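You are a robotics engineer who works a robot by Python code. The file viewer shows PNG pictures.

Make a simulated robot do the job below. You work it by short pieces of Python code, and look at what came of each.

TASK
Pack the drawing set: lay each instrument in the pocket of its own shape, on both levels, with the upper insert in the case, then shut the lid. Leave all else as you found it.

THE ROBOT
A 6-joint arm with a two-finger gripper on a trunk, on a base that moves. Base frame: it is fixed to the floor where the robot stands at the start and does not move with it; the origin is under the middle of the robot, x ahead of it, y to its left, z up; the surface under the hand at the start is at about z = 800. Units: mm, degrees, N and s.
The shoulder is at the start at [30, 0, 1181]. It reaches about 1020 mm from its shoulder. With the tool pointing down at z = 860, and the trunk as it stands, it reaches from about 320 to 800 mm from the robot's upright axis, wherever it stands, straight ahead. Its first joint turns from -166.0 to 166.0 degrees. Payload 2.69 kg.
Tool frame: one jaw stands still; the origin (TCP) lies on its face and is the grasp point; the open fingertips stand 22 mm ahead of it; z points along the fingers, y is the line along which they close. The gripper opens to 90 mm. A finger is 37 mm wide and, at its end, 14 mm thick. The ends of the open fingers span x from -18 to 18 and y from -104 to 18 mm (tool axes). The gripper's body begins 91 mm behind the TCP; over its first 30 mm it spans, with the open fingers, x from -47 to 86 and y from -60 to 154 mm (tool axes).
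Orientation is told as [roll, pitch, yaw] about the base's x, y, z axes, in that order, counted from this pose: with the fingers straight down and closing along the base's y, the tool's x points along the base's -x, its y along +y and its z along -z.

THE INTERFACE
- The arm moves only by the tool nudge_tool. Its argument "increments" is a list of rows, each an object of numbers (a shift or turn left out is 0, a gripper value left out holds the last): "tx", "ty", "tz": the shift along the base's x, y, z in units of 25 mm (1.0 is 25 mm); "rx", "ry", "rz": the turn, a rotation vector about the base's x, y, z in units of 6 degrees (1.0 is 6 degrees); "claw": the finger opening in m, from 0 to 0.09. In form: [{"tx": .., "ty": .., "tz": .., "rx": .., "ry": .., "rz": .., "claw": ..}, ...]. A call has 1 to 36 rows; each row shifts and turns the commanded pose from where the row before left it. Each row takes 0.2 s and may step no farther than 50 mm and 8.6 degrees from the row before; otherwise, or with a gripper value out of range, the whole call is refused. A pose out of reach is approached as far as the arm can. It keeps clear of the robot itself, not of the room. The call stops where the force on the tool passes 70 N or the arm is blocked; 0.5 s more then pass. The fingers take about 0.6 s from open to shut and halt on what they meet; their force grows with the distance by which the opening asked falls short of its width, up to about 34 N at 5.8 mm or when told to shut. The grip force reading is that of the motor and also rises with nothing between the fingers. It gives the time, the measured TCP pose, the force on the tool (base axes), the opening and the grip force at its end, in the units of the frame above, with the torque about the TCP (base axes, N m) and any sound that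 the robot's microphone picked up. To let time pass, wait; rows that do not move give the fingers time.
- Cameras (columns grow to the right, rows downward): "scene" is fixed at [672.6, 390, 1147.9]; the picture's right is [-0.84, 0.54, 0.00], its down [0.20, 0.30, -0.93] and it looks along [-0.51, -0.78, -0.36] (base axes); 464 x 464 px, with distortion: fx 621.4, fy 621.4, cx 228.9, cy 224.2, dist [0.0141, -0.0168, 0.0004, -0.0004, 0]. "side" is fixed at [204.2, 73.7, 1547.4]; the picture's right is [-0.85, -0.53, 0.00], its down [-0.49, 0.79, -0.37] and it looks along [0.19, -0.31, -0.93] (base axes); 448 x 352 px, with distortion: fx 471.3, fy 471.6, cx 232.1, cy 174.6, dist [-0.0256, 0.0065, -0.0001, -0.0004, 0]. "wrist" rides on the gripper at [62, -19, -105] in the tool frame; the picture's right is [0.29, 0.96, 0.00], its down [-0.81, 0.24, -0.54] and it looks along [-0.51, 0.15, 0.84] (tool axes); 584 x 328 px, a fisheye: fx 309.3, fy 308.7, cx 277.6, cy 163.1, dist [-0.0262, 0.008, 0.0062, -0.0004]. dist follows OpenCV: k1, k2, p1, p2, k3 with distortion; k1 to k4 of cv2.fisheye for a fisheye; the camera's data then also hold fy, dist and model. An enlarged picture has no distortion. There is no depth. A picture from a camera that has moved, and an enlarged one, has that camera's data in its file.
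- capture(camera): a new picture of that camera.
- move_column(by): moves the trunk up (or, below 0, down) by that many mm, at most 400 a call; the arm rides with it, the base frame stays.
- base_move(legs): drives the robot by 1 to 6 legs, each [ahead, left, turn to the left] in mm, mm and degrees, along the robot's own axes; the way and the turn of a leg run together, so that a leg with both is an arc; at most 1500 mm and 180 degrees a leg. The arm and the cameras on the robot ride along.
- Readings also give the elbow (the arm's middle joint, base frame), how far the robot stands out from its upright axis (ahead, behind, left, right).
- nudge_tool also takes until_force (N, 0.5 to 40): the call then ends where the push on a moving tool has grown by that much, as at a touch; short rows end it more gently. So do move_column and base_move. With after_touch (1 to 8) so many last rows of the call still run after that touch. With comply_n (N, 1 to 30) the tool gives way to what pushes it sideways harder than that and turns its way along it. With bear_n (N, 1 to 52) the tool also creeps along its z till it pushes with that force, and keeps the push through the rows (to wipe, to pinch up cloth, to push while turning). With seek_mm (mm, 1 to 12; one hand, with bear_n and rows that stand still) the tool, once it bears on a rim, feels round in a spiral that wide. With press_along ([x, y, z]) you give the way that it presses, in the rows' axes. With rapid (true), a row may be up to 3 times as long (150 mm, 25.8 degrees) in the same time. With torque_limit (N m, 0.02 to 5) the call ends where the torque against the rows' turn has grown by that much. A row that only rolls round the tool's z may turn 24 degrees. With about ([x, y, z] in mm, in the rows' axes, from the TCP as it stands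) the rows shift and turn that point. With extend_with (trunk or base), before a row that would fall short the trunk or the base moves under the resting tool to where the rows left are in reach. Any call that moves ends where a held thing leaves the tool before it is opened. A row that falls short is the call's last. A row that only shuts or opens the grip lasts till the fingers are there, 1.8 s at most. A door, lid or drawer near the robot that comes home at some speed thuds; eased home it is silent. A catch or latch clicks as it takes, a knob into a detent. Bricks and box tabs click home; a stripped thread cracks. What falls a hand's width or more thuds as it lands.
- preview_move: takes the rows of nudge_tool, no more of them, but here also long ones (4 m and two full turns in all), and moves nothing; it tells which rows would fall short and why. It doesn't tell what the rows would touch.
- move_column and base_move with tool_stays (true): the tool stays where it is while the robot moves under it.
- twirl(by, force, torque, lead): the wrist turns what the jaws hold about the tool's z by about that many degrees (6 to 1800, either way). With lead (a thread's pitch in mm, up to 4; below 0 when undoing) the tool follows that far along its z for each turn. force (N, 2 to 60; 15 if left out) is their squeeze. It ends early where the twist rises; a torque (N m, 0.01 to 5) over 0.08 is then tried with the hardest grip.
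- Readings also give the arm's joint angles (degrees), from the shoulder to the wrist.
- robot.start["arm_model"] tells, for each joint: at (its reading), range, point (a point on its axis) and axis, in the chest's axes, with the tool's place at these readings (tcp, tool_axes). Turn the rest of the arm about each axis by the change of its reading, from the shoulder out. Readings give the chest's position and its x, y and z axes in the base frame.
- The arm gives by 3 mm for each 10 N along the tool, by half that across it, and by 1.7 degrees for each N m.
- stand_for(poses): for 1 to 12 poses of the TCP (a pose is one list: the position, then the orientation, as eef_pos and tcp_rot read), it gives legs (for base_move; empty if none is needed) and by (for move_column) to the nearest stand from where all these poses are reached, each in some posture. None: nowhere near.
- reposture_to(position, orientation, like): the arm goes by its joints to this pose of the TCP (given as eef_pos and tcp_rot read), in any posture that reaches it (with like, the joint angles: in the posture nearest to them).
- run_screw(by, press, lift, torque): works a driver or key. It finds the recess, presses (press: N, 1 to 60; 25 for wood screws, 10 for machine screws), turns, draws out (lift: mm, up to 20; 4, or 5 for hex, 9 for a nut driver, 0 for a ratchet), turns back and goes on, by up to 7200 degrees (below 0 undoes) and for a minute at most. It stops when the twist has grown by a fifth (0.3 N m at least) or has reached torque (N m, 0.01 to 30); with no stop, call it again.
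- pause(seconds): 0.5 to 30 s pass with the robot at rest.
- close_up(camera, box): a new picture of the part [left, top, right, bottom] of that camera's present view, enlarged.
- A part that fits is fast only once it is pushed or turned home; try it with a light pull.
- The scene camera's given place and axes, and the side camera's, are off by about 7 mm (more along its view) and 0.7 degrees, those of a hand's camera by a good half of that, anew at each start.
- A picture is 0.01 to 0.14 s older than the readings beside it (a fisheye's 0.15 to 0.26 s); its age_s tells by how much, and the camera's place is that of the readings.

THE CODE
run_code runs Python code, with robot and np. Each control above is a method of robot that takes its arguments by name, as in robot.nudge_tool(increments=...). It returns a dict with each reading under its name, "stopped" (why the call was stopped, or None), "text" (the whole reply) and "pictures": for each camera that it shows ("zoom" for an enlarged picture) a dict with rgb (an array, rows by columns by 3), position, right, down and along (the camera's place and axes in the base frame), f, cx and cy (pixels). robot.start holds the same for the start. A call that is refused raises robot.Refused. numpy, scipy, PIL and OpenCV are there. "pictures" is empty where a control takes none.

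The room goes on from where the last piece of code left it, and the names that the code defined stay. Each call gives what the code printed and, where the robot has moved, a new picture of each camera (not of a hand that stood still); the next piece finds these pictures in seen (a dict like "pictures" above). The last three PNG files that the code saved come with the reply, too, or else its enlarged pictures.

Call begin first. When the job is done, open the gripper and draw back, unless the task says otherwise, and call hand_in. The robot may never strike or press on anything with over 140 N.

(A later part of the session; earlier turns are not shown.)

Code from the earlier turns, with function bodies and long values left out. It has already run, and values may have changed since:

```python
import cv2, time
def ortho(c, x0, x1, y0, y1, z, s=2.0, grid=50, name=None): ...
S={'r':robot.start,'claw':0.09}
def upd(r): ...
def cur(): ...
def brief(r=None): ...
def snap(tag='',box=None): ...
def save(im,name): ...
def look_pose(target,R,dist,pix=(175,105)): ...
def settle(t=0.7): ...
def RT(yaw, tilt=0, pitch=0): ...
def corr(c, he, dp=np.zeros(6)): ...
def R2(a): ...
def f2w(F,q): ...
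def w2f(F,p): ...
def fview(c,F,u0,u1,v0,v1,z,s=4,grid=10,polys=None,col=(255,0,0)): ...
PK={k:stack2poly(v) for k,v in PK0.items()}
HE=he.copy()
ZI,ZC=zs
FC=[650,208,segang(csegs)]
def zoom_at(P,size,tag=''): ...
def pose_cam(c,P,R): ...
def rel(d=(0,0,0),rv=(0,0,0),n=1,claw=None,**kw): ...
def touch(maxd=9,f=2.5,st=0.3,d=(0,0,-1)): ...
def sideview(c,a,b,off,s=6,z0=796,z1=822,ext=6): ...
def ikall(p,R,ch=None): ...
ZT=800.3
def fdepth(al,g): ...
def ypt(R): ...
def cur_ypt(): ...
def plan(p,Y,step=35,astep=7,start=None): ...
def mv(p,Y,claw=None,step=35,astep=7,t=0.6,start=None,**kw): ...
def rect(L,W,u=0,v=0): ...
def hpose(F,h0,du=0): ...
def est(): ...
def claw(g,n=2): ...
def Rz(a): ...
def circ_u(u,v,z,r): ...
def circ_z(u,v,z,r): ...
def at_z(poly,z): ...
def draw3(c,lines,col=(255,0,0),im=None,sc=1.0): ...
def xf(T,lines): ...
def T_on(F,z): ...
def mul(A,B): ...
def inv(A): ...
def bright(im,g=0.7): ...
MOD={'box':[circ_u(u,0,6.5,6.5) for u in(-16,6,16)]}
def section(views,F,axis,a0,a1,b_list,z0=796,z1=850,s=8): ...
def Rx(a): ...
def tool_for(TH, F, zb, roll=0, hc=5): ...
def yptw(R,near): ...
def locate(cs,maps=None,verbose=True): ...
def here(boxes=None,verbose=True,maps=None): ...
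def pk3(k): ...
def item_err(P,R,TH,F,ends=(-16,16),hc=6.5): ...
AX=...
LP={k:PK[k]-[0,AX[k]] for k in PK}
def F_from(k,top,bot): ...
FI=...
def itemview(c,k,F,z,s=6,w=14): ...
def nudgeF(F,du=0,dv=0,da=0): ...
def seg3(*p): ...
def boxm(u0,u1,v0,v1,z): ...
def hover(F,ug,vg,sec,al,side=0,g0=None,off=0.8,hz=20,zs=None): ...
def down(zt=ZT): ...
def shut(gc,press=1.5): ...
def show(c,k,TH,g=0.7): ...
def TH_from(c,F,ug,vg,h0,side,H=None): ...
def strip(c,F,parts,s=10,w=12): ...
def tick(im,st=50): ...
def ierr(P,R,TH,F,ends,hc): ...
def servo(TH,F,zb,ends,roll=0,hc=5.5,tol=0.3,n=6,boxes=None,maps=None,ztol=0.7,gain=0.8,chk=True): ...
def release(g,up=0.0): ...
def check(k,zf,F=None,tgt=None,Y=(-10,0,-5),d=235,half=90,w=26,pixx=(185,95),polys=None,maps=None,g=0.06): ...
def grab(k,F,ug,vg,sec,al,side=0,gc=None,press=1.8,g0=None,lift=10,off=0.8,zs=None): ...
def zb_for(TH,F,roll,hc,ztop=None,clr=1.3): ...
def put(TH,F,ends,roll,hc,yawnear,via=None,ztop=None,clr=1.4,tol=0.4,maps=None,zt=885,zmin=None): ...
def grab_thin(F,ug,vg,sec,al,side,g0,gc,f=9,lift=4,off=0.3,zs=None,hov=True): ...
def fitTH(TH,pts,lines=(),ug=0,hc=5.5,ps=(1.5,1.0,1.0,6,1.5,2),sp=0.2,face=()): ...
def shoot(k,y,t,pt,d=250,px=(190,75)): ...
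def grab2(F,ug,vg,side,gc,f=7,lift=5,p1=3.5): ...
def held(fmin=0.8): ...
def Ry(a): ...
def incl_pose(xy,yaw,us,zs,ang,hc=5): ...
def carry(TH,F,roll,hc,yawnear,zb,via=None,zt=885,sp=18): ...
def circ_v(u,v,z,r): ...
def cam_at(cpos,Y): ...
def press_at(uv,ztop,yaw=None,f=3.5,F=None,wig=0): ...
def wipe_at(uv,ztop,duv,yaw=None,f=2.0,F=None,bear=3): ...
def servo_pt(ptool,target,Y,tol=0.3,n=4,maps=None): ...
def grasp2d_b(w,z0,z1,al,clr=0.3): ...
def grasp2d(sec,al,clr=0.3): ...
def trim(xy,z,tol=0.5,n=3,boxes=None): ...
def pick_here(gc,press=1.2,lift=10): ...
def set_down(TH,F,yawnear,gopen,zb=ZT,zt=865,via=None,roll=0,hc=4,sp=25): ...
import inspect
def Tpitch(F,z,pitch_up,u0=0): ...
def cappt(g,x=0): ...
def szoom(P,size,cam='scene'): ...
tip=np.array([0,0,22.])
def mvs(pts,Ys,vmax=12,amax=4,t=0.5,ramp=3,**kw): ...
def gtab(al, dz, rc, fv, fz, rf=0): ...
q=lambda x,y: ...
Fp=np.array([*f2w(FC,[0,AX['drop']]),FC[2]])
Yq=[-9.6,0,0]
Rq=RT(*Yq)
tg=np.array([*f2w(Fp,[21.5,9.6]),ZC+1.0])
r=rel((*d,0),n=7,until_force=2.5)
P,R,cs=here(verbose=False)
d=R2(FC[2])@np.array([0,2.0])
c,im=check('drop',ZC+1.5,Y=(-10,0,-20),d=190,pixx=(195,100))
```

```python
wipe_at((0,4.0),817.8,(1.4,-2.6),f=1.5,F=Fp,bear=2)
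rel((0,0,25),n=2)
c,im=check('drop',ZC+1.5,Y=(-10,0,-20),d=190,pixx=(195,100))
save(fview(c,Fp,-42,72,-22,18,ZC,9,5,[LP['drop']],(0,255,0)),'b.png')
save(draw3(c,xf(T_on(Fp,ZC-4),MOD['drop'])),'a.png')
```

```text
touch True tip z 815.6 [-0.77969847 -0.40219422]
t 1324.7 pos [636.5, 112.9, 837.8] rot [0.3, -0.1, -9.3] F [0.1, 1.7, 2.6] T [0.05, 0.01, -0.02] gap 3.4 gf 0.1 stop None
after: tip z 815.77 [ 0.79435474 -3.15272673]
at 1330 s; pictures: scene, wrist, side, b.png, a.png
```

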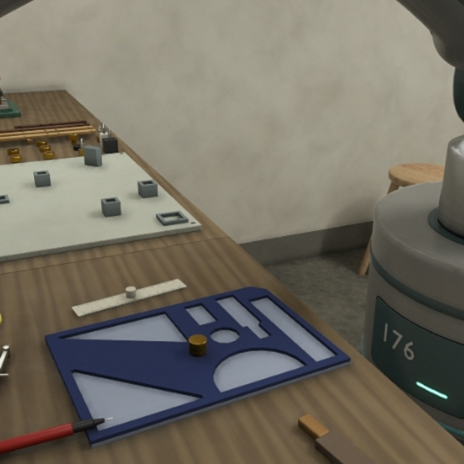

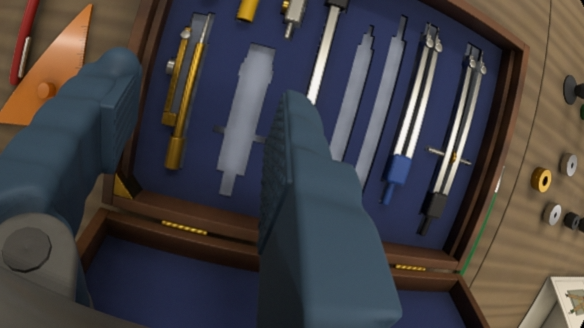

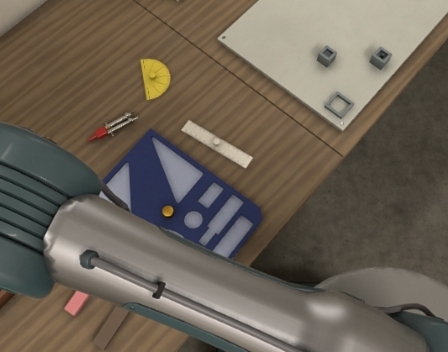

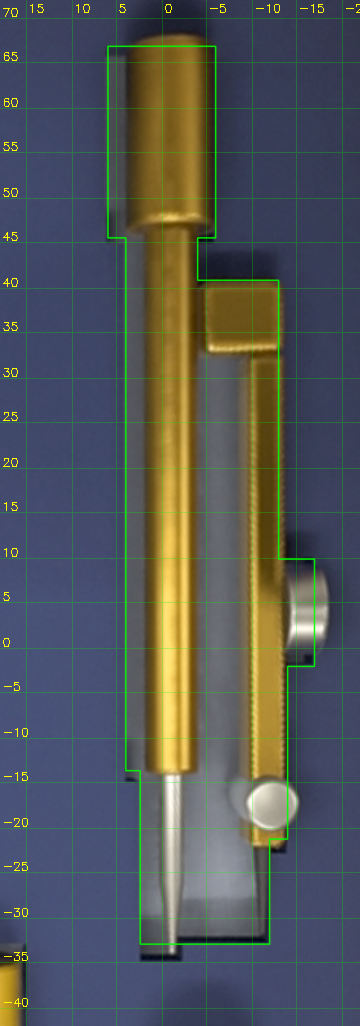

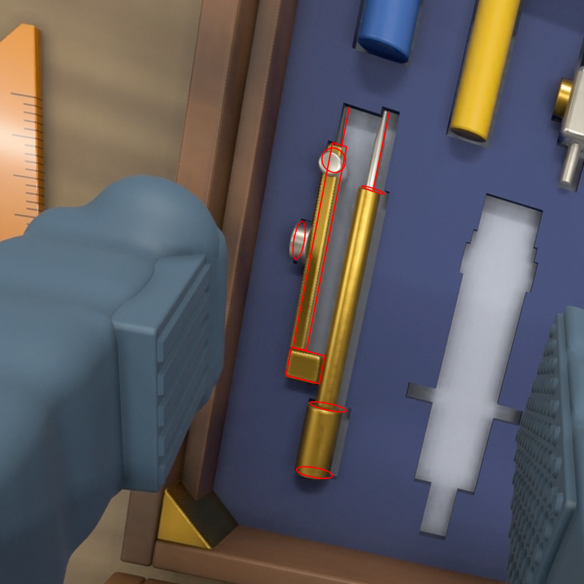

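```python
Fw=FI['bow'].copy(); print(np.round(LP['bow'],1).tolist())
tgt=[*f2w(Fw,[30,0]),806]
vs=[]
for Y,px in [([64,0,-20],(195,100)),([0,10,15],(190,90))]:
    p=look_pose(tgt,RT(*Y),190,px); print(p); mv([p[0],p[1],max(p[2],900)],Y,claw=0.07,t=0); mv(p,Y)
    P,R,cs=here(); c=pose_cam(zoom_at(tgt,125),P,R); c['rgb']=bright(c['rgb'],.8); vs.append(c); print(w2f(Fw,c['position'][:2]),c['position'][2])
save(np.hstack([fview(vs[0],Fw,-25,95,-28,28,805.8,8,5,[LP['bow']],(0,255,0)),fview(vs[1],Fw,-25,95,-28,28,805.8,8,5,[LP['bow']],(0,255,0))]),'b.png'); save(vs[1]['rgb'],'a.png')
```

```text
[[77.8, 4.0], [61.9, 4.0], [61.9, 9.2], [38.0, 9.2], [38.0, 16.9], [33.4, 16.9], [33.4, 9.2], [0.2, 9.2], [0.2, 10.3], [-7.8, 10.3], [-7.8, 9.2], [-11.6, 9.2], [-11.6, 8.1], [-22.0, 8.1], [-22.0, -8.1], [-11.6, -8.1], [-11.6, -9.2], [-7.8, -9.2], [-7.8, -10.4], [0.2, -10.4], [0.2, -9.2], [33.4, -9.2], [33.4, -17.0], [38.0, -17.0], [38.0, -9.2], [61.9, -9.2], [61.9, -4.0], [77.8, -4.0]]
[ 553.81871362 -108.60478031  873.83607222]
loc [ 552.61 -110.27  872.45] [ 63.94  -0.32 -20.33] d [ 0.11 -0.05 -0.22 -0.01 -0.01  0.04] sd [0.4  0.25 0.3 ] n 74 res 0.05
[22.16006386 33.91796526] 993.6890833651202
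[564.58058602 -99.2616844  877.98458196]
loc [ 563.51 -101.72  878.52] [-0.14 10.16 15.35] d [ 0.58 -0.2  -0.61 -0.07 -0.    0.03] sd [0.11 0.14 0.26] n 88 res 0.15
[-15.77458731 102.00494816] 963.2223937034485
at 1338 s; pictures: scene, wrist, side, b.png, a.png
```

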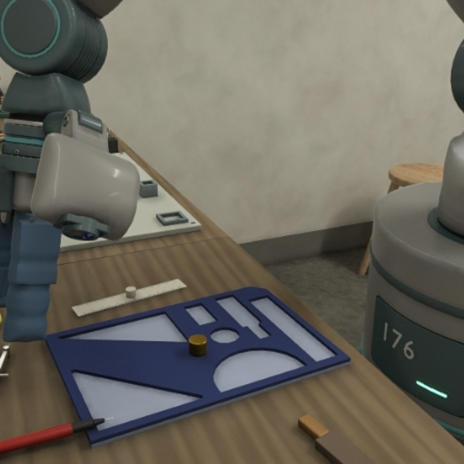

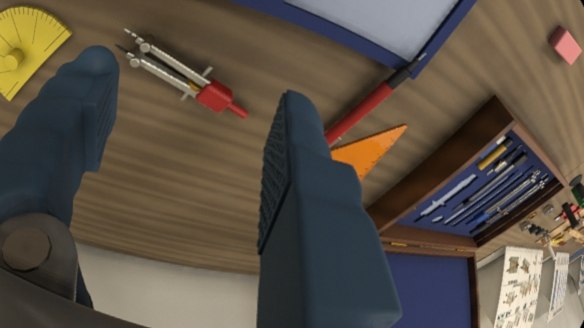

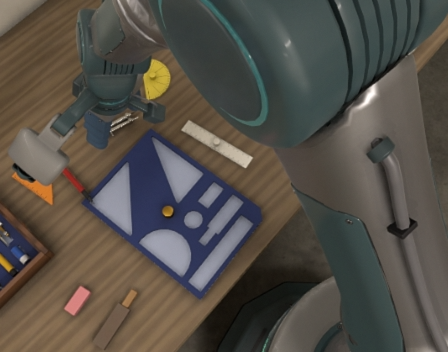

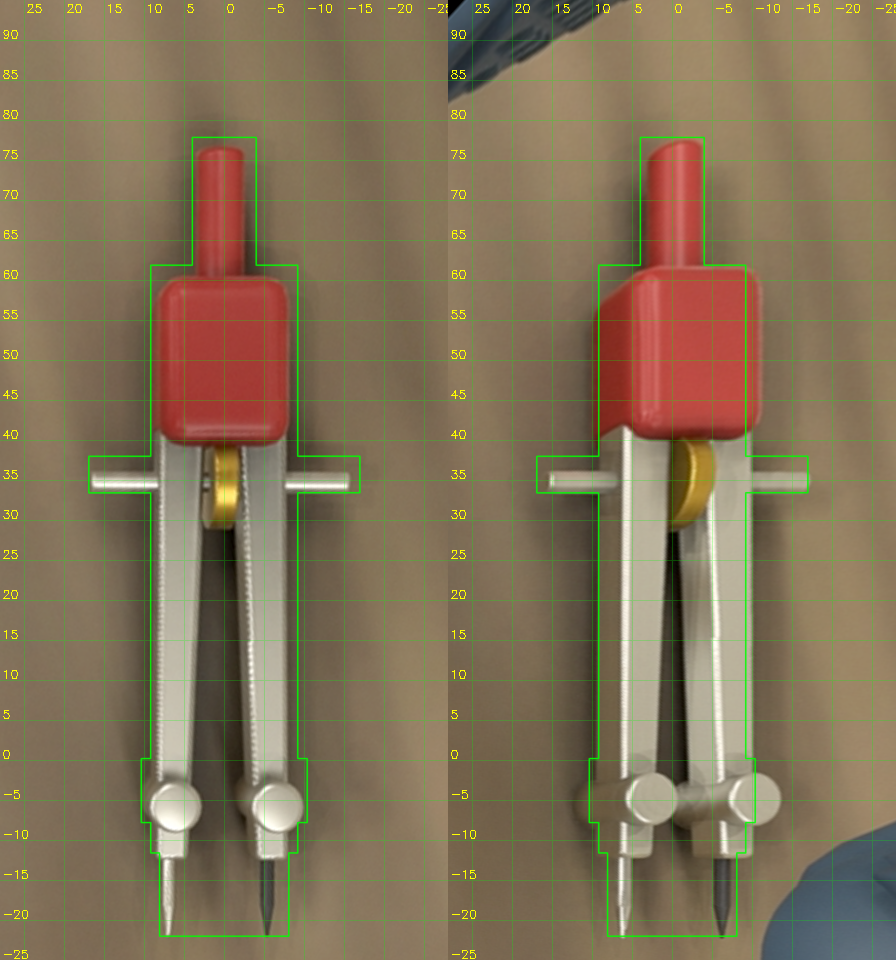

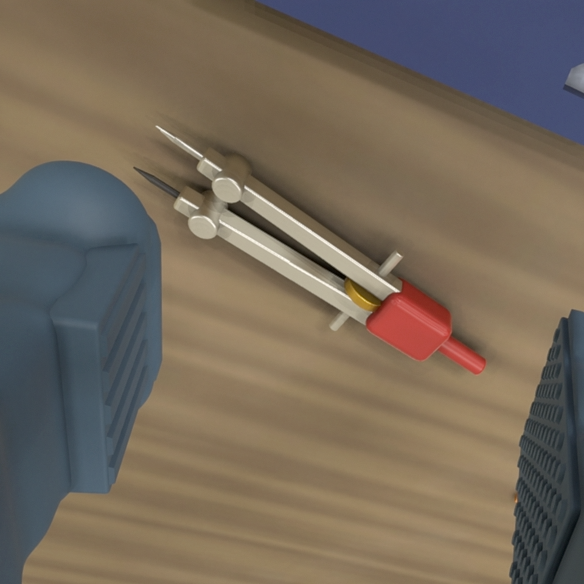

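```python
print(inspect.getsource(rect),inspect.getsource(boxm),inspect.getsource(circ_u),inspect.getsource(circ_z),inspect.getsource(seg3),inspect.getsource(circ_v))
Fw=nudgeF(FI['bow'],-0.6,0.82,-0.3)
def cz_(u,v,z,r): a=np.linspace(0,2*np.pi,33); return np.stack([u+r*np.cos(a),v+r*np.sin(a),np.full_like(a,z)],1)
def cu_(u,v,z,r): a=np.linspace(0,2*np.pi,33); return np.stack([np.full_like(a,u),v+r*np.cos(a),z+r*np.sin(a)],1)
def rz_(u0,u1,v0,v1,z): return np.array([[u0,v0,z],[u1,v0,z],[u1,v1,z],[u0,v1,z],[u0,v0,z]],float)
MOD['bow']=[rz_(40.8,60.6,-7.7,7.7,11.6),np.array([[35.7,-16,6.1],[35.7,16,6.1]]),cu_(76.8,0,6.1,3),cz_(-4.5,6.15,12.3,3.1),cz_(-4.5,-6.15,12.3,3.1),np.array([[-11,6.2,6.1],[-21.2,6.2,6.1]]),np.array([[-11,-6.2,6.1],[-21.2,-6.2,6.1]])]
save(np.hstack([draw3(c,xf(T_on(Fw,ZT),MOD['bow'])) for c in vs]),'b.png')
hover(Fw,61.5,0,('b',16.2,0,11.2),18,0,g0=21.5,off=1.0,hz=14,zs=885)
P,R,cs=here(); c=pose_cam(snap('',[140,0,340,200]),P,R); save(draw3(dict(c,rgb=bright(c['rgb'],.7)),xf(T_on(Fw,ZT),MOD['bow'])),'a.png'); print(P[:2]-S['pick']['xy'])
```

```text
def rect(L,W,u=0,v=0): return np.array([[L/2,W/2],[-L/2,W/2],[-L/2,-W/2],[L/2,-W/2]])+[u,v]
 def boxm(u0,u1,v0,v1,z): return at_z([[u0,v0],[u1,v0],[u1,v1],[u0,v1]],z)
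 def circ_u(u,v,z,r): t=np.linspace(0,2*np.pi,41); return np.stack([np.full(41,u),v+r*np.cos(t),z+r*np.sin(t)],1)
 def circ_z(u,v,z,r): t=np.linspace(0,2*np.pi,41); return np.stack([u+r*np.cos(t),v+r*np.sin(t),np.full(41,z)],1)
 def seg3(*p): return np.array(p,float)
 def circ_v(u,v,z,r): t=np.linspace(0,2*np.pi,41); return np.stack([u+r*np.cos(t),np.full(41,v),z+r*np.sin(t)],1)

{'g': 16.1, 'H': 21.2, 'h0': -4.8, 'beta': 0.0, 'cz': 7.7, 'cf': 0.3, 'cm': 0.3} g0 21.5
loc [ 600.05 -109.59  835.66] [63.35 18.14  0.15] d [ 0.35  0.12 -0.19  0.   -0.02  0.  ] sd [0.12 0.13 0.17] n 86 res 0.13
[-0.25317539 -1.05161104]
at 1343 s; pictures: scene, wrist, side, b.png, a.png
```

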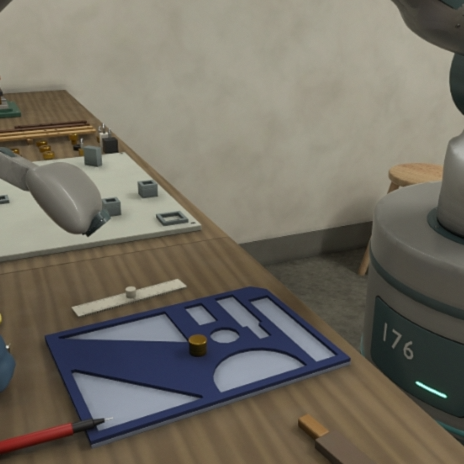

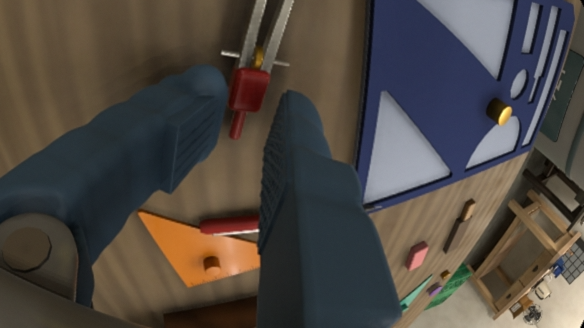

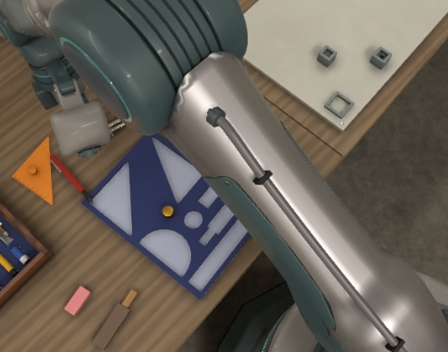

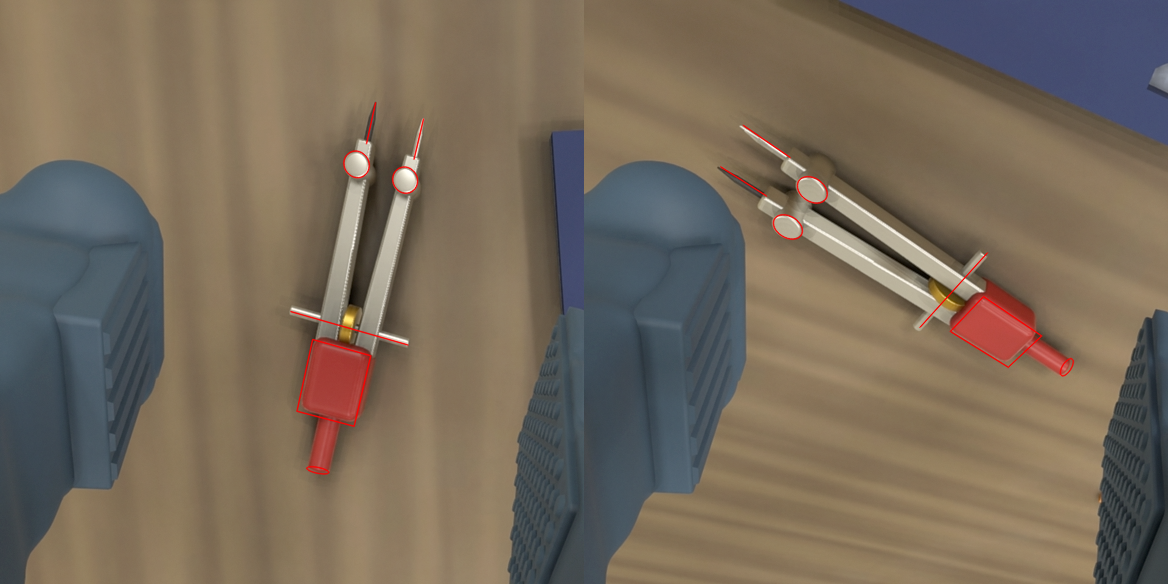

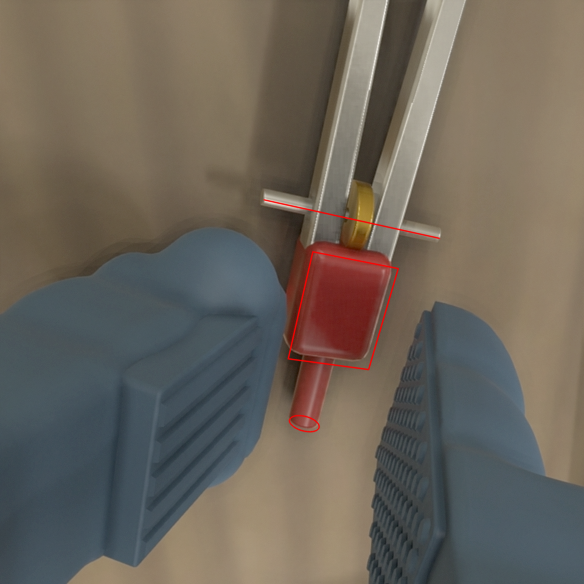

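```python
MOD['bow'][0]=rz_(40.8,60.6,-7.7,7.7,10.4)
K=S['pick']; K['xy']=K['xy']+R2(Fw[2])@np.array([0.3,0.0]); S['gheld']=None; S['stop']=None
down(); shut(13.0,1.0); P,R,cs=here(); c1=pose_cam(snap('',[170,0,350,180]),P,R); print('H',P[2]-ZT,w2f(Fw,P[:2]))
Fg=nudgeF(Fw,0,w2f(Fw,P[:2])[1]-4.9*1.0,0); print(w2f(Fw,Fg[:2]))
TH=mul(inv((P,R)),T_on(np.array([*Fg[:2],Fw[2]]),ZT))
r=rel((0,0,10),n=5); print(r['stopped']); settle(0.5); brief(); S['gheld']=S['r']['finger_gap']
c2=corr(snap('',[170,0,350,180]),HE)
save(np.hstack([show(c1,'bow',TH),show(c2,'bow',TH)]),'a.png'); save(cv2.resize(show(c2,'bow',TH),None,fx=1.5,fy=1.5,interpolation=cv2.INTER_CUBIC),'b.png')
```

```text
touch True H 24.8 expected 23.6 xy err [0.9 0.7] F [1.3, -0.4, 0.9]
t 1350.1 pos [601.2, -106.9, 823.3] rot [18.1, -0.2, 63.9] F [0.1, -0.7, 0.8] T [-0.03, 0.02, -0.04] gap 14.4 gf 9.6 stop None
loc [ 600.94 -108.06  823.77] [63.85 18.12  0.17] d [-0.95 -0.07  0.6  -0.01  0.02  0.01] sd [0.16 0.15 0.22] n 83 res 0.1
H 23.4740743337411 [62.21384318  5.48928498]
[-1.17645520e-14  5.89284976e-01]
None
t 1352.7 pos [601.9, -107.0, 833.2] rot [18.1, -0.2, 63.9] F [0.3, 0.5, -1.2] T [-0.02, 0.0, 0.02] gap 14.4 gf 10.1 stop None
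at 1353 s; pictures: scene, wrist, side, a.png, b.png
```

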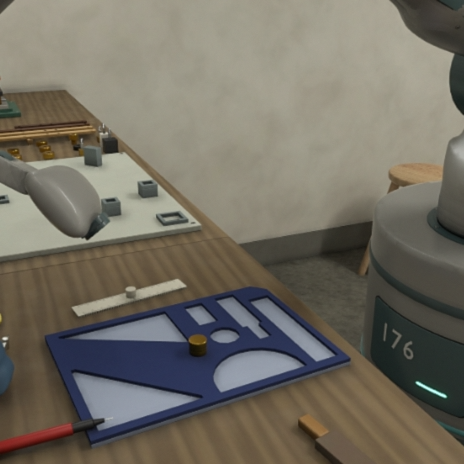

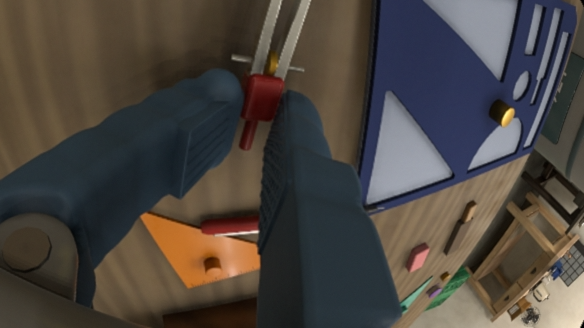

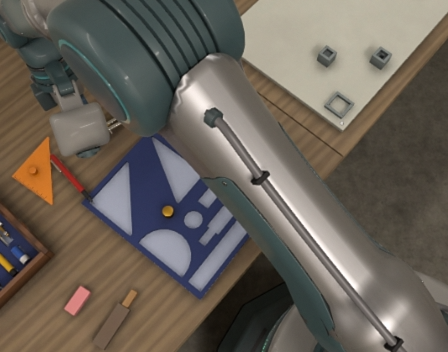

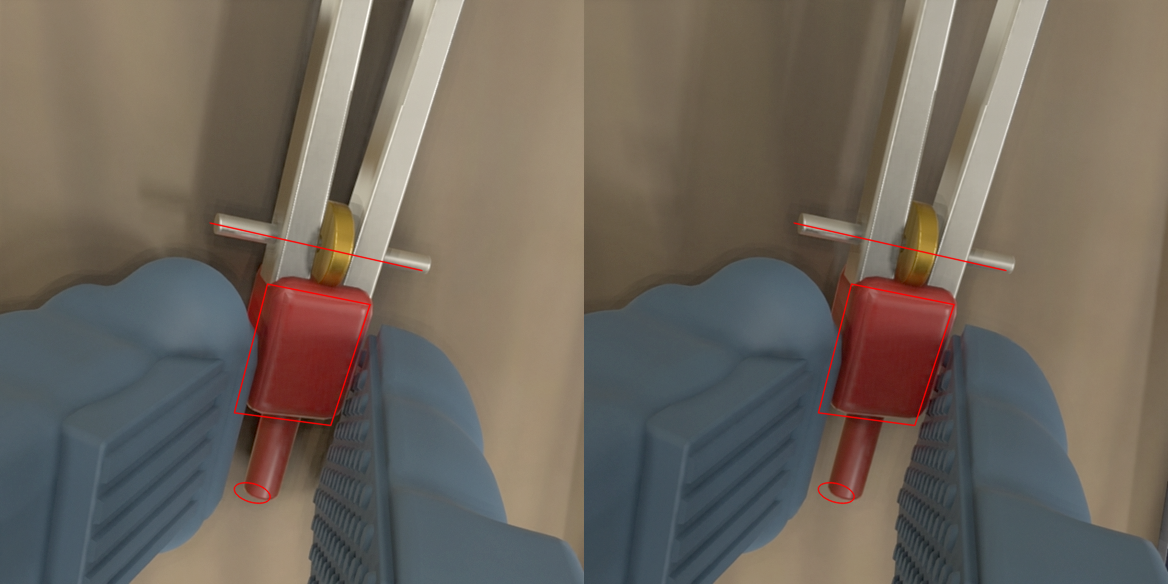

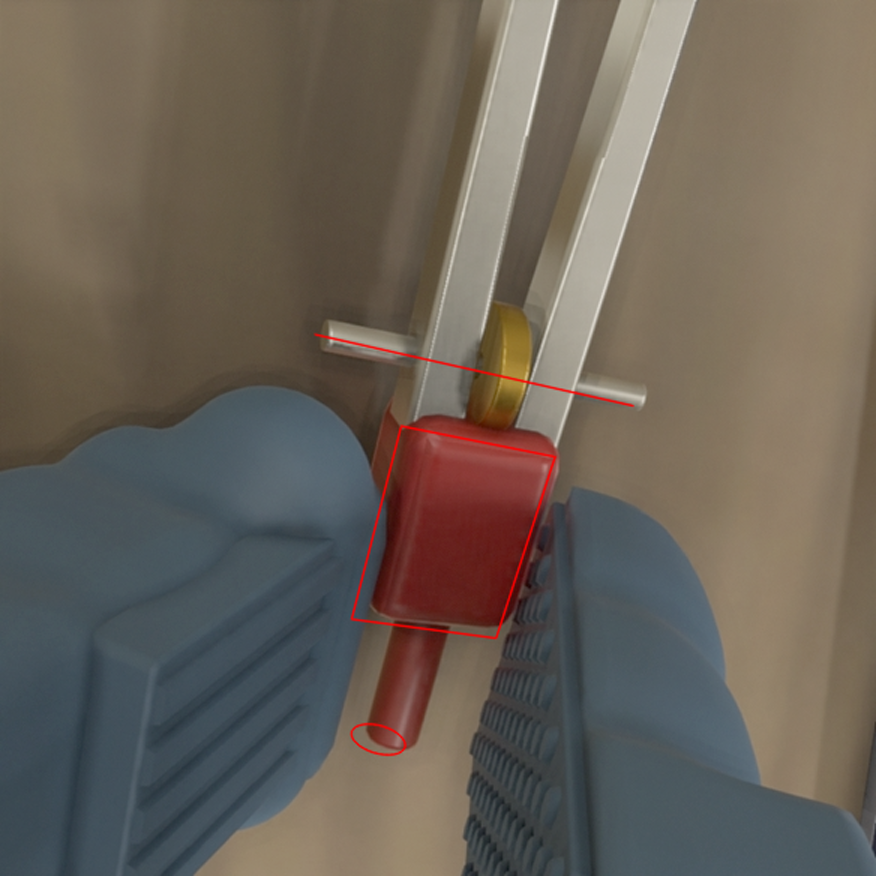

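```python
r=rel((0,0,-8.5),n=5,until_force=2); r=touch(4,f=1.5); S['gheld']=None; S['stop']=None
r=claw(17.6,n=3); r=touch(4,f=3.0); settle(0.5); P,R,cs=here(verbose=False); print('H',P[2]-ZT,S['r']['ft_force'],fdepth(18,17.6))
r=upd(robot.nudge_tool(increments=[{'tz':-1.5/25},{},{'claw':0.013},{},{},{}])); brief(); settle(0.5)
P,R,cs=here(); c1=pose_cam(snap('',[170,0,350,180]),P,R); print('H',P[2]-ZT,w2f(Fw,P[:2]))
TH=mul(inv((P,R)),T_on(nudgeF(Fw,-0.3,w2f(Fw,P[:2])[1]-4.3,0),ZT))
r=rel((0,0,11),n=5); print(r['stopped']); settle(0.5); brief(); S['gheld']=S['r']['finger_gap']
c2=corr(snap('',[170,0,350,180]),HE)
save(cv2.resize(show(c2,'bow',TH),None,fx=1.5,fy=1.5,interpolation=cv2.INTER_CUBIC),'b.png')
```

```text
H 21.97934724788979 [-1.7, 1.1, 1.4] (np.float64(20.923243358493377), np.float64(21.75166327572891))
t 1362.2 pos [601.4, -108.7, 821.8] rot [18.2, 0.2, 63.8] F [-1.1, 0.2, 3.7] T [0.0, 0.07, 0.0] gap 15.3 gf 12.5 stop None
loc [ 601.29 -108.39  822.12] [63.96 18.05 -0.27] d [-0.35 -0.4  -0.15 -0.02 -0.01  0.03] sd [0.16 0.13 0.21] n 87 res 0.09
H 21.818670011160975 [62.07078374  5.02418482]
None
t 1364.7 pos [601.7, -107.3, 831.3] rot [18.1, 0.3, 63.8] F [-0.2, -0.9, -0.4] T [0.0, -0.01, 0.02] gap 15.3 gf 12.4 stop None
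at 1365 s; pictures: scene, wrist, side, b.png
```

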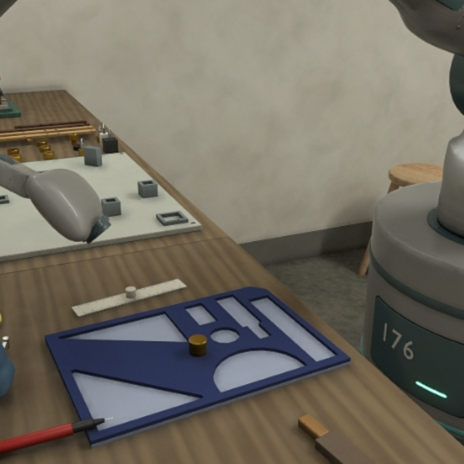

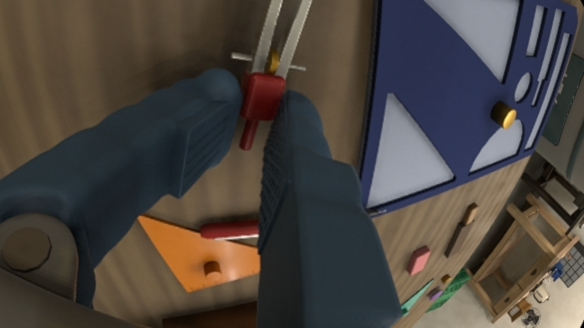

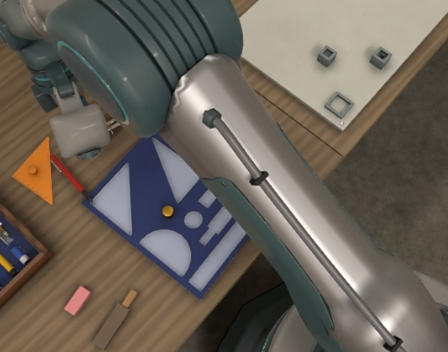

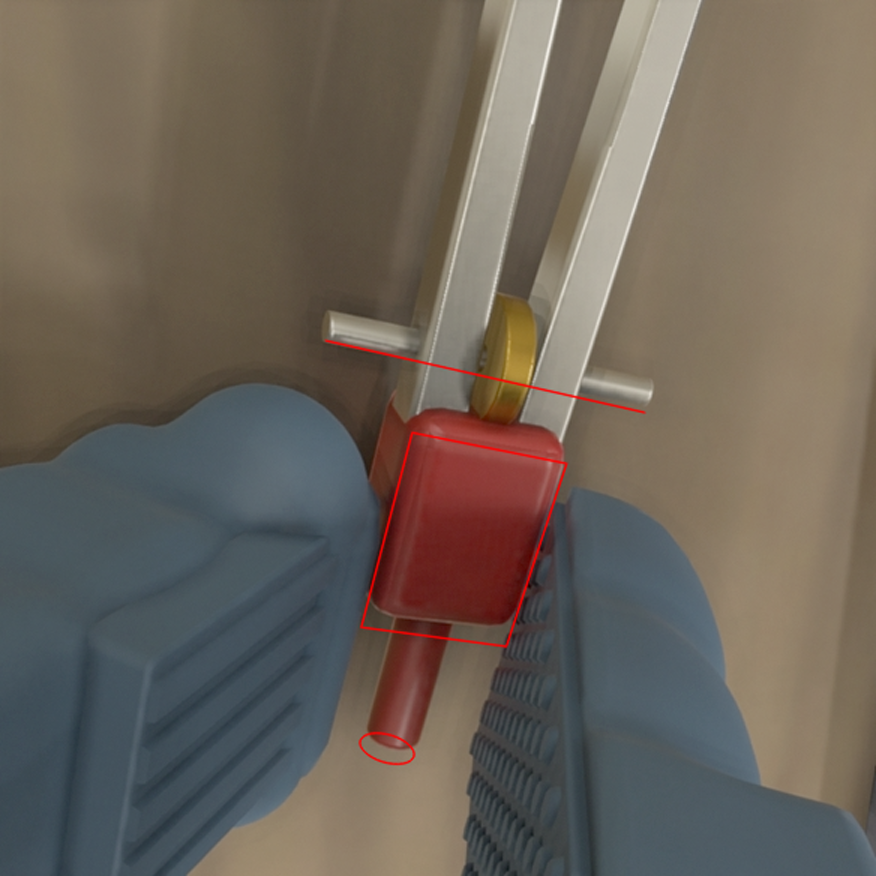

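```python
MOD['bow']+= [np.array([[0,7.8,9.7],[40,7.8,9.7]]),np.array([[0,-7.8,9.7],[40,-7.8,9.7]])]
pts=[(c2,q(327,325),(35.7,-16,6.1)),(c2,q(650,392),(35.7,16,6.1)),(c2,q(394,733),(76.8,0,6.1))]
A,B=(0,7.8,9.7),(40,7.8,9.7); A2,B2=(0,-7.8,9.7),(40,-7.8,9.7)
lines=[(c2,q(699,2),A,B),(c2,q(574,410),A,B),(c2,q(507,2),A2,B2),(c2,q(416,405),A2,B2)]
TH2=fitTH(TH,pts,lines,ug=52,hc=6,ps=(1.5,0.7,1.0,5,1.0,1.5),sp=0.2)
save(np.hstack([cv2.resize(show(c2,'bow',TH2),None,fx=1.2,fy=1.2,interpolation=cv2.INTER_CUBIC),cv2.resize(draw3(vs[0],xf(T_on(Fw,ZT),MOD['bow']))[80:500,200:500],None,fx=701/420,fy=701/420,interpolation=cv2.INTER_CUBIC)[:701]]),'b.png')
Fp=np.array([*f2w(FC,[0,AX['bow']]),FC[2]]); T=tool_for(TH2,Fp,ZC+5,0,6); print(T[0],ypt(T[1]), zb_for(TH2,Fp,0,6)-ZC)
print([np.round(TH2[1]@np.array(X)+TH2[0],2) for X in [(45,8,10),(59,8,10)]])
```

```text
fit [-1.42  0.34 -0.88  0.17 -0.22  1.22] sd [0.21 0.23 0.52 0.95 0.56 0.25] res [-0.14 -0.06 -0.3  -0.06  0.21  0.08  0.19  0.28  0.05 -0.31]
[704.12821623 144.6462329  839.36038937] [-10.51902838  17.87808006  -0.49338476] -0.4022415296632289
[array([18.89, -0.18, 13.39]), array([ 4.89,  0.07, 13.35])]
at 1365 s; pictures: b.png
```

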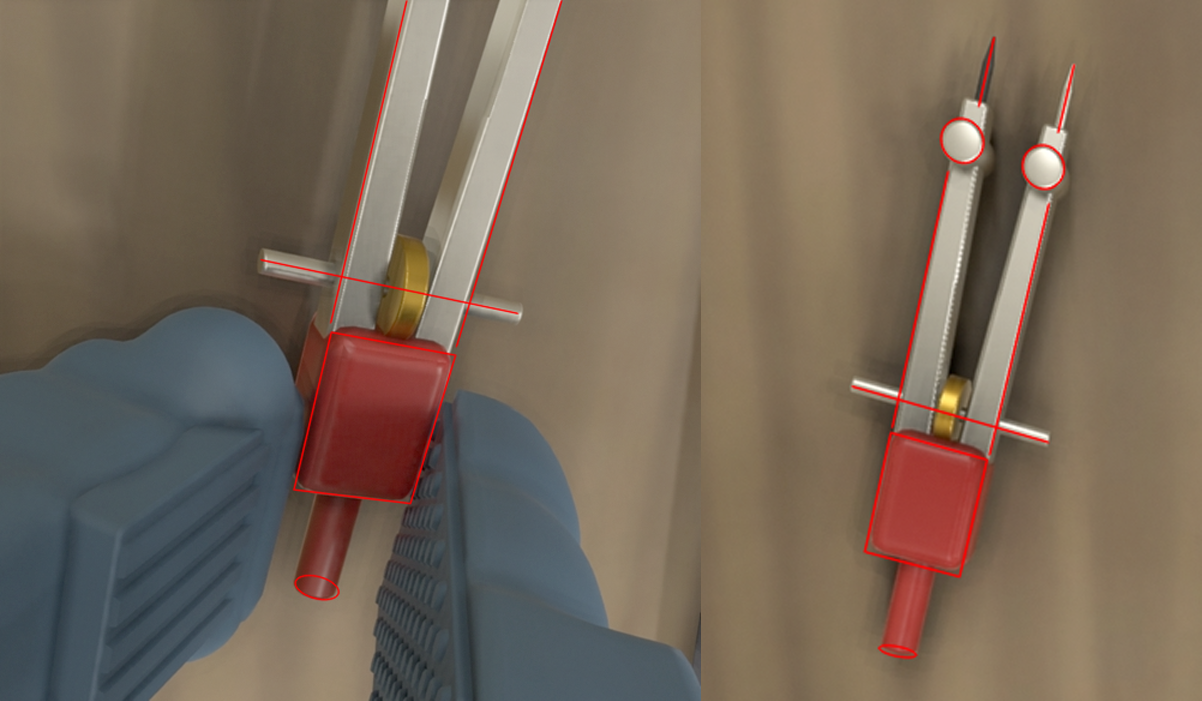

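```python
TH=TH2
def carry2(TH,F,roll,hc,yawnear,zb,zt=866,via=None,maps=None,vmax=12,amax=4):
    T=tool_for(TH,F,zb,roll,hc); Y=yptw(T[1],yawnear); p0=cur()[0]
    pts=[[p0[0],p0[1],max(zt,p0[2])]]; Ys=[cur_ypt()]
    for v,y in (via or []): pts.append(v); Ys.append(y)
    pts+=[[*T[0][:2],zt],T[0]+[0,0,12]]; Ys+=[Y,Y]
    mvs(pts,Ys,vmax=vmax,amax=amax); held()
    P,R,cs=here(verbose=False,maps=maps); mv(T[0],Y,start=(P,R),step=4,until_force=4); held(); brief()
def pview(k,P,R,box=[170,0,350,180],poly=None,sc=1.5,g=0.7):
    c=pose_cam(snap('',box),P,R); im=show(c,k,TH,g); im=draw3(dict(c,rgb=im),[pk3(k) if poly is None else poly],(0,255,0))
    return cv2.resize(im,None,fx=sc,fy=sc,interpolation=cv2.INTER_CUBIC)
zb=ZC+0.3
carry2(TH,Fp,0,6,-10,zb+4)
P,R,cs=servo(TH,Fp,zb+4,(-20,70),0,6,tol=0.4,n=3,ztol=1)
save(pview('bow',P,R),'b.png')
```

```text
t 1374.4 pos [706.5, 142.3, 838.1] rot [18.2, 0.6, -10.5] F [0.2, 0.3, -0.6] T [-0.02, 0.02, -0.03] gap 15.3 gf 12.4 stop None
  err [[0.48, -0.2, -0.1], [0.48, -0.48, -0.43]] rv [-0.39 -0.15  0.18] (217, 0.1)
  err [[0.05, -0.11, 0.39], [0.05, -0.42, 0.07]] rv [-0.37 -0.14  0.19] (221, 0.1)
  err [[-1.12, 1.28, -0.36], [-1.13, 0.84, -0.54]] rv [-0.37 -0.06  0.28] (227, 0.1)
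  err [[0.6, -0.3, 0.31], [0.6, 0.16, -0.07]] rv [-0.33 -0.19 -0.29] (221, 0.1)
at 1378 s; pictures: scene, wrist, side, b.png
```

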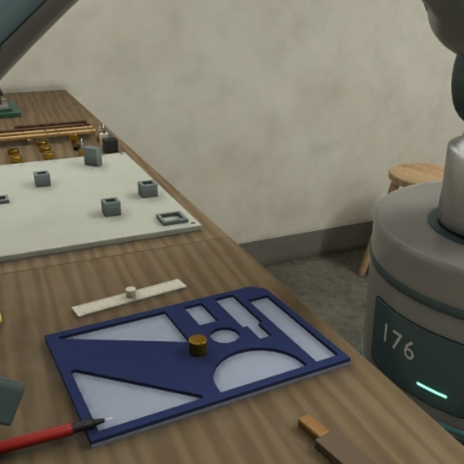

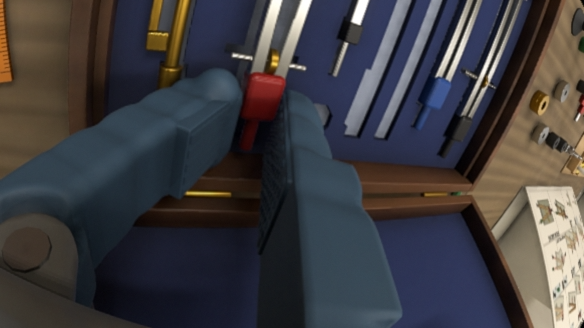

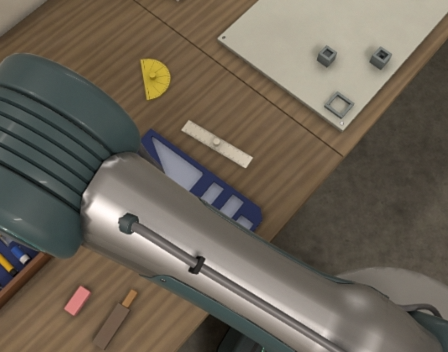

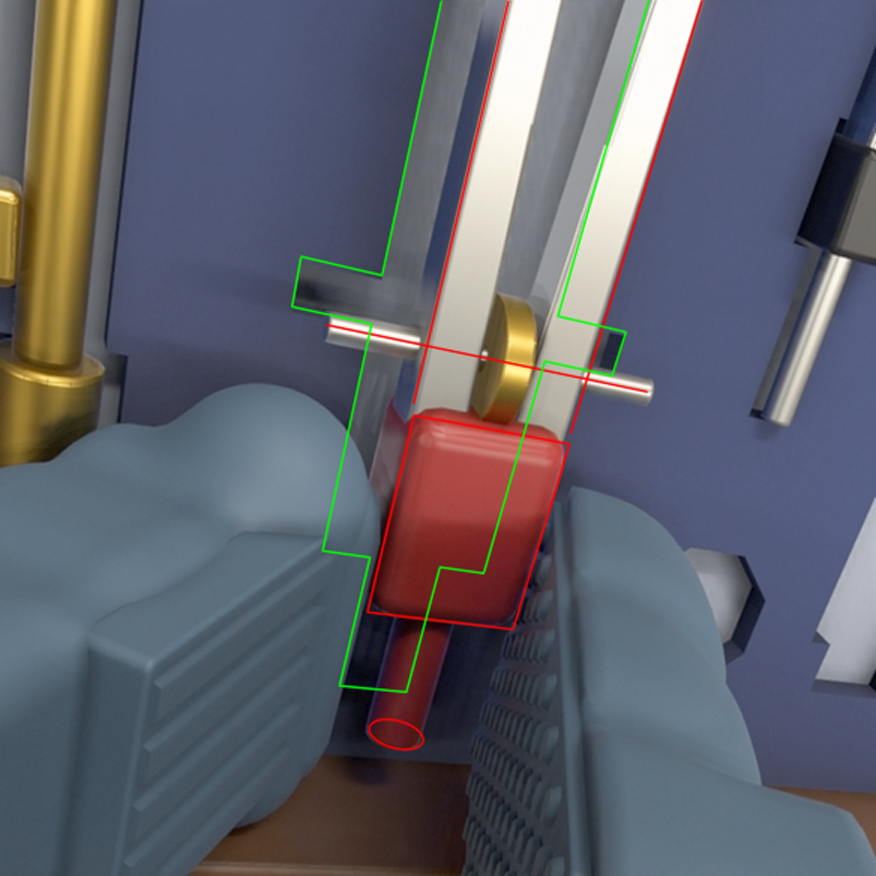

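```python
d=R2(FC[2])@np.array([-0.3,0]); r=rel((*d,-4.6),n=9,until_force=2.5); print(r['stopped']); settle(0.5); held()
P,R,cs=servo(TH,Fp,ZC-0.5,(-20,70),0,6,tol=0.5,n=3,ztol=0.9,gain=0.6); brief()
e=item_err(P,R,TH,Fp,(-20,70),6)
if np.abs(e[:,:2]).max()<0.75:
    S['gheld']=None; S['stop']=None
    release(18.6,0.6); rel((0,0,7),n=3); rel((0,0,45),n=3); settle(0.5)
    c,im=check('bow',ZC+2.1,Y=(-10,0,-20),d=190,pixx=(195,100))
    save(fview(c,Fp,-30,85,-22,22,ZC,8,5,[LP['bow']],(0,255,0)),'b.png'); save(draw3(c,xf(T_on(Fp,ZC-4),MOD['bow'])),'a.png')
```

```text
None
  err [[0.68, -0.86, 0.03], [0.68, -0.33, -0.39]] rv [-0.36 -0.21 -0.34] (200, 0.12)
  err [[0.19, -0.02, 0.6], [0.18, -0.35, 0.21]] rv [-0.28 -0.2   0.21] (201, 0.09)
t 1382.4 pos [705.0, 144.2, 834.3] rot [18.1, 0.6, -10.5] F [0.3, -0.4, -1.0] T [0.03, 0.02, -0.01] gap 15.3 gf 12.2 stop None
t 1383.2 pos [704.8, 144.1, 834.7] rot [18.0, 0.5, -10.5] F [0.6, 0.1, 0.7] T [-0.03, -0.02, 0.0] gap 18.0 gf 0.1 stop None
at 1388 s; pictures: scene, wrist, side, b.png, a.png
```

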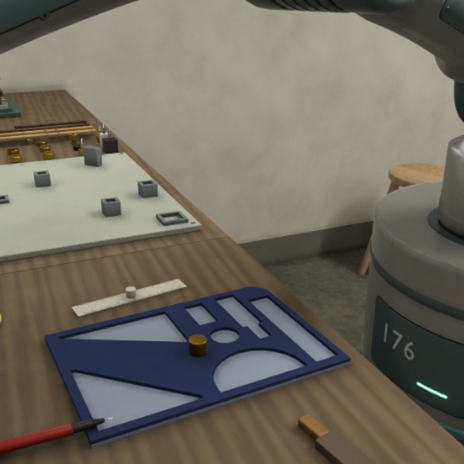

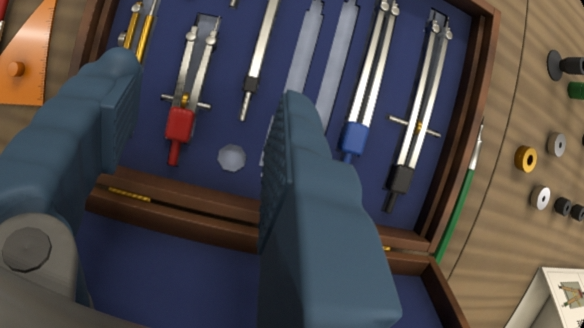

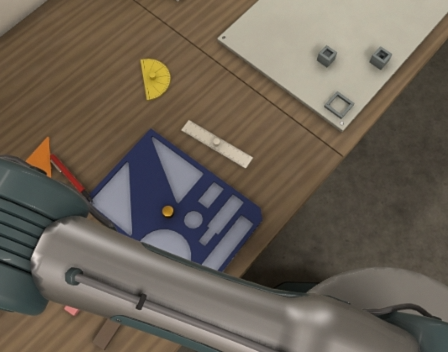

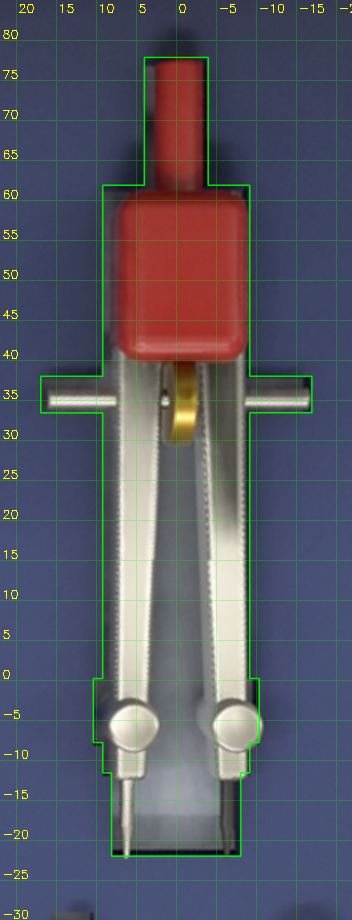

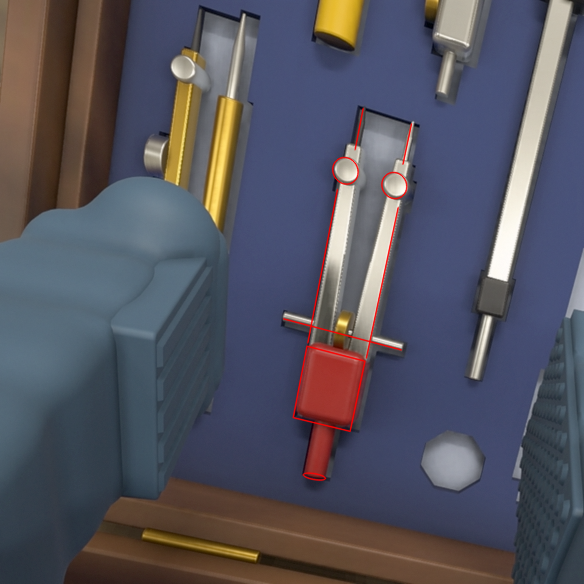

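```python
tgt=[362,270,806]; vs=[]
mv([500,200,930],[20,0,0],claw=0.07,t=0)
for Y,px in [([30,0,-20],(195,100)),([100,5,20],(190,90))]:
    p=look_pose(tgt,RT(*Y),190,px); print(p); mv([p[0],p[1],max(p[2],900)],Y,claw=0.07,t=0); mv(p,Y)
    try: P,R,cs=here()
    except Exception as e: print(e); P,R=est()
    c=pose_cam(zoom_at(tgt,110),P,R); c['rgb']=bright(c['rgb'],.8); vs.append(c); print(c['position'])
save(np.hstack([ortho(c,335,400,240,330,811,s=7,grid=10) for c in vs]),'b.png'); save(vs[1]['rgb'],'a.png')
print([k for k in PK], np.round(PK.get('brass',0),1))
```

```text
[347.05774606 316.87997601 873.83607222]
loc [347.69 314.91 872.79] [ 30.07   0.23 -19.98] d [0. 0. 0. 0. 0. 0.] sd [0.5 0.5 0.5] n 0 res 0.0
[340.71894473 292.89540704 993.7877    ]
[321.99745638 229.72085042 871.7458521 ]
loc [321.54 230.23 871.52] [99.89  5.11 19.86] d [0. 0. 0. 0. 0. 0.] sd [0.5 0.5 0.5] n 0 res 0.0
[361.32689753 145.78647359 951.89638944]
['compass', 'dividers', 'green', 'red', 'bar', 'nib', 'bow', 'tube', 'drop', 'box'] 0
at 1397 s; pictures: scene, wrist, side, b.png, a.png
```

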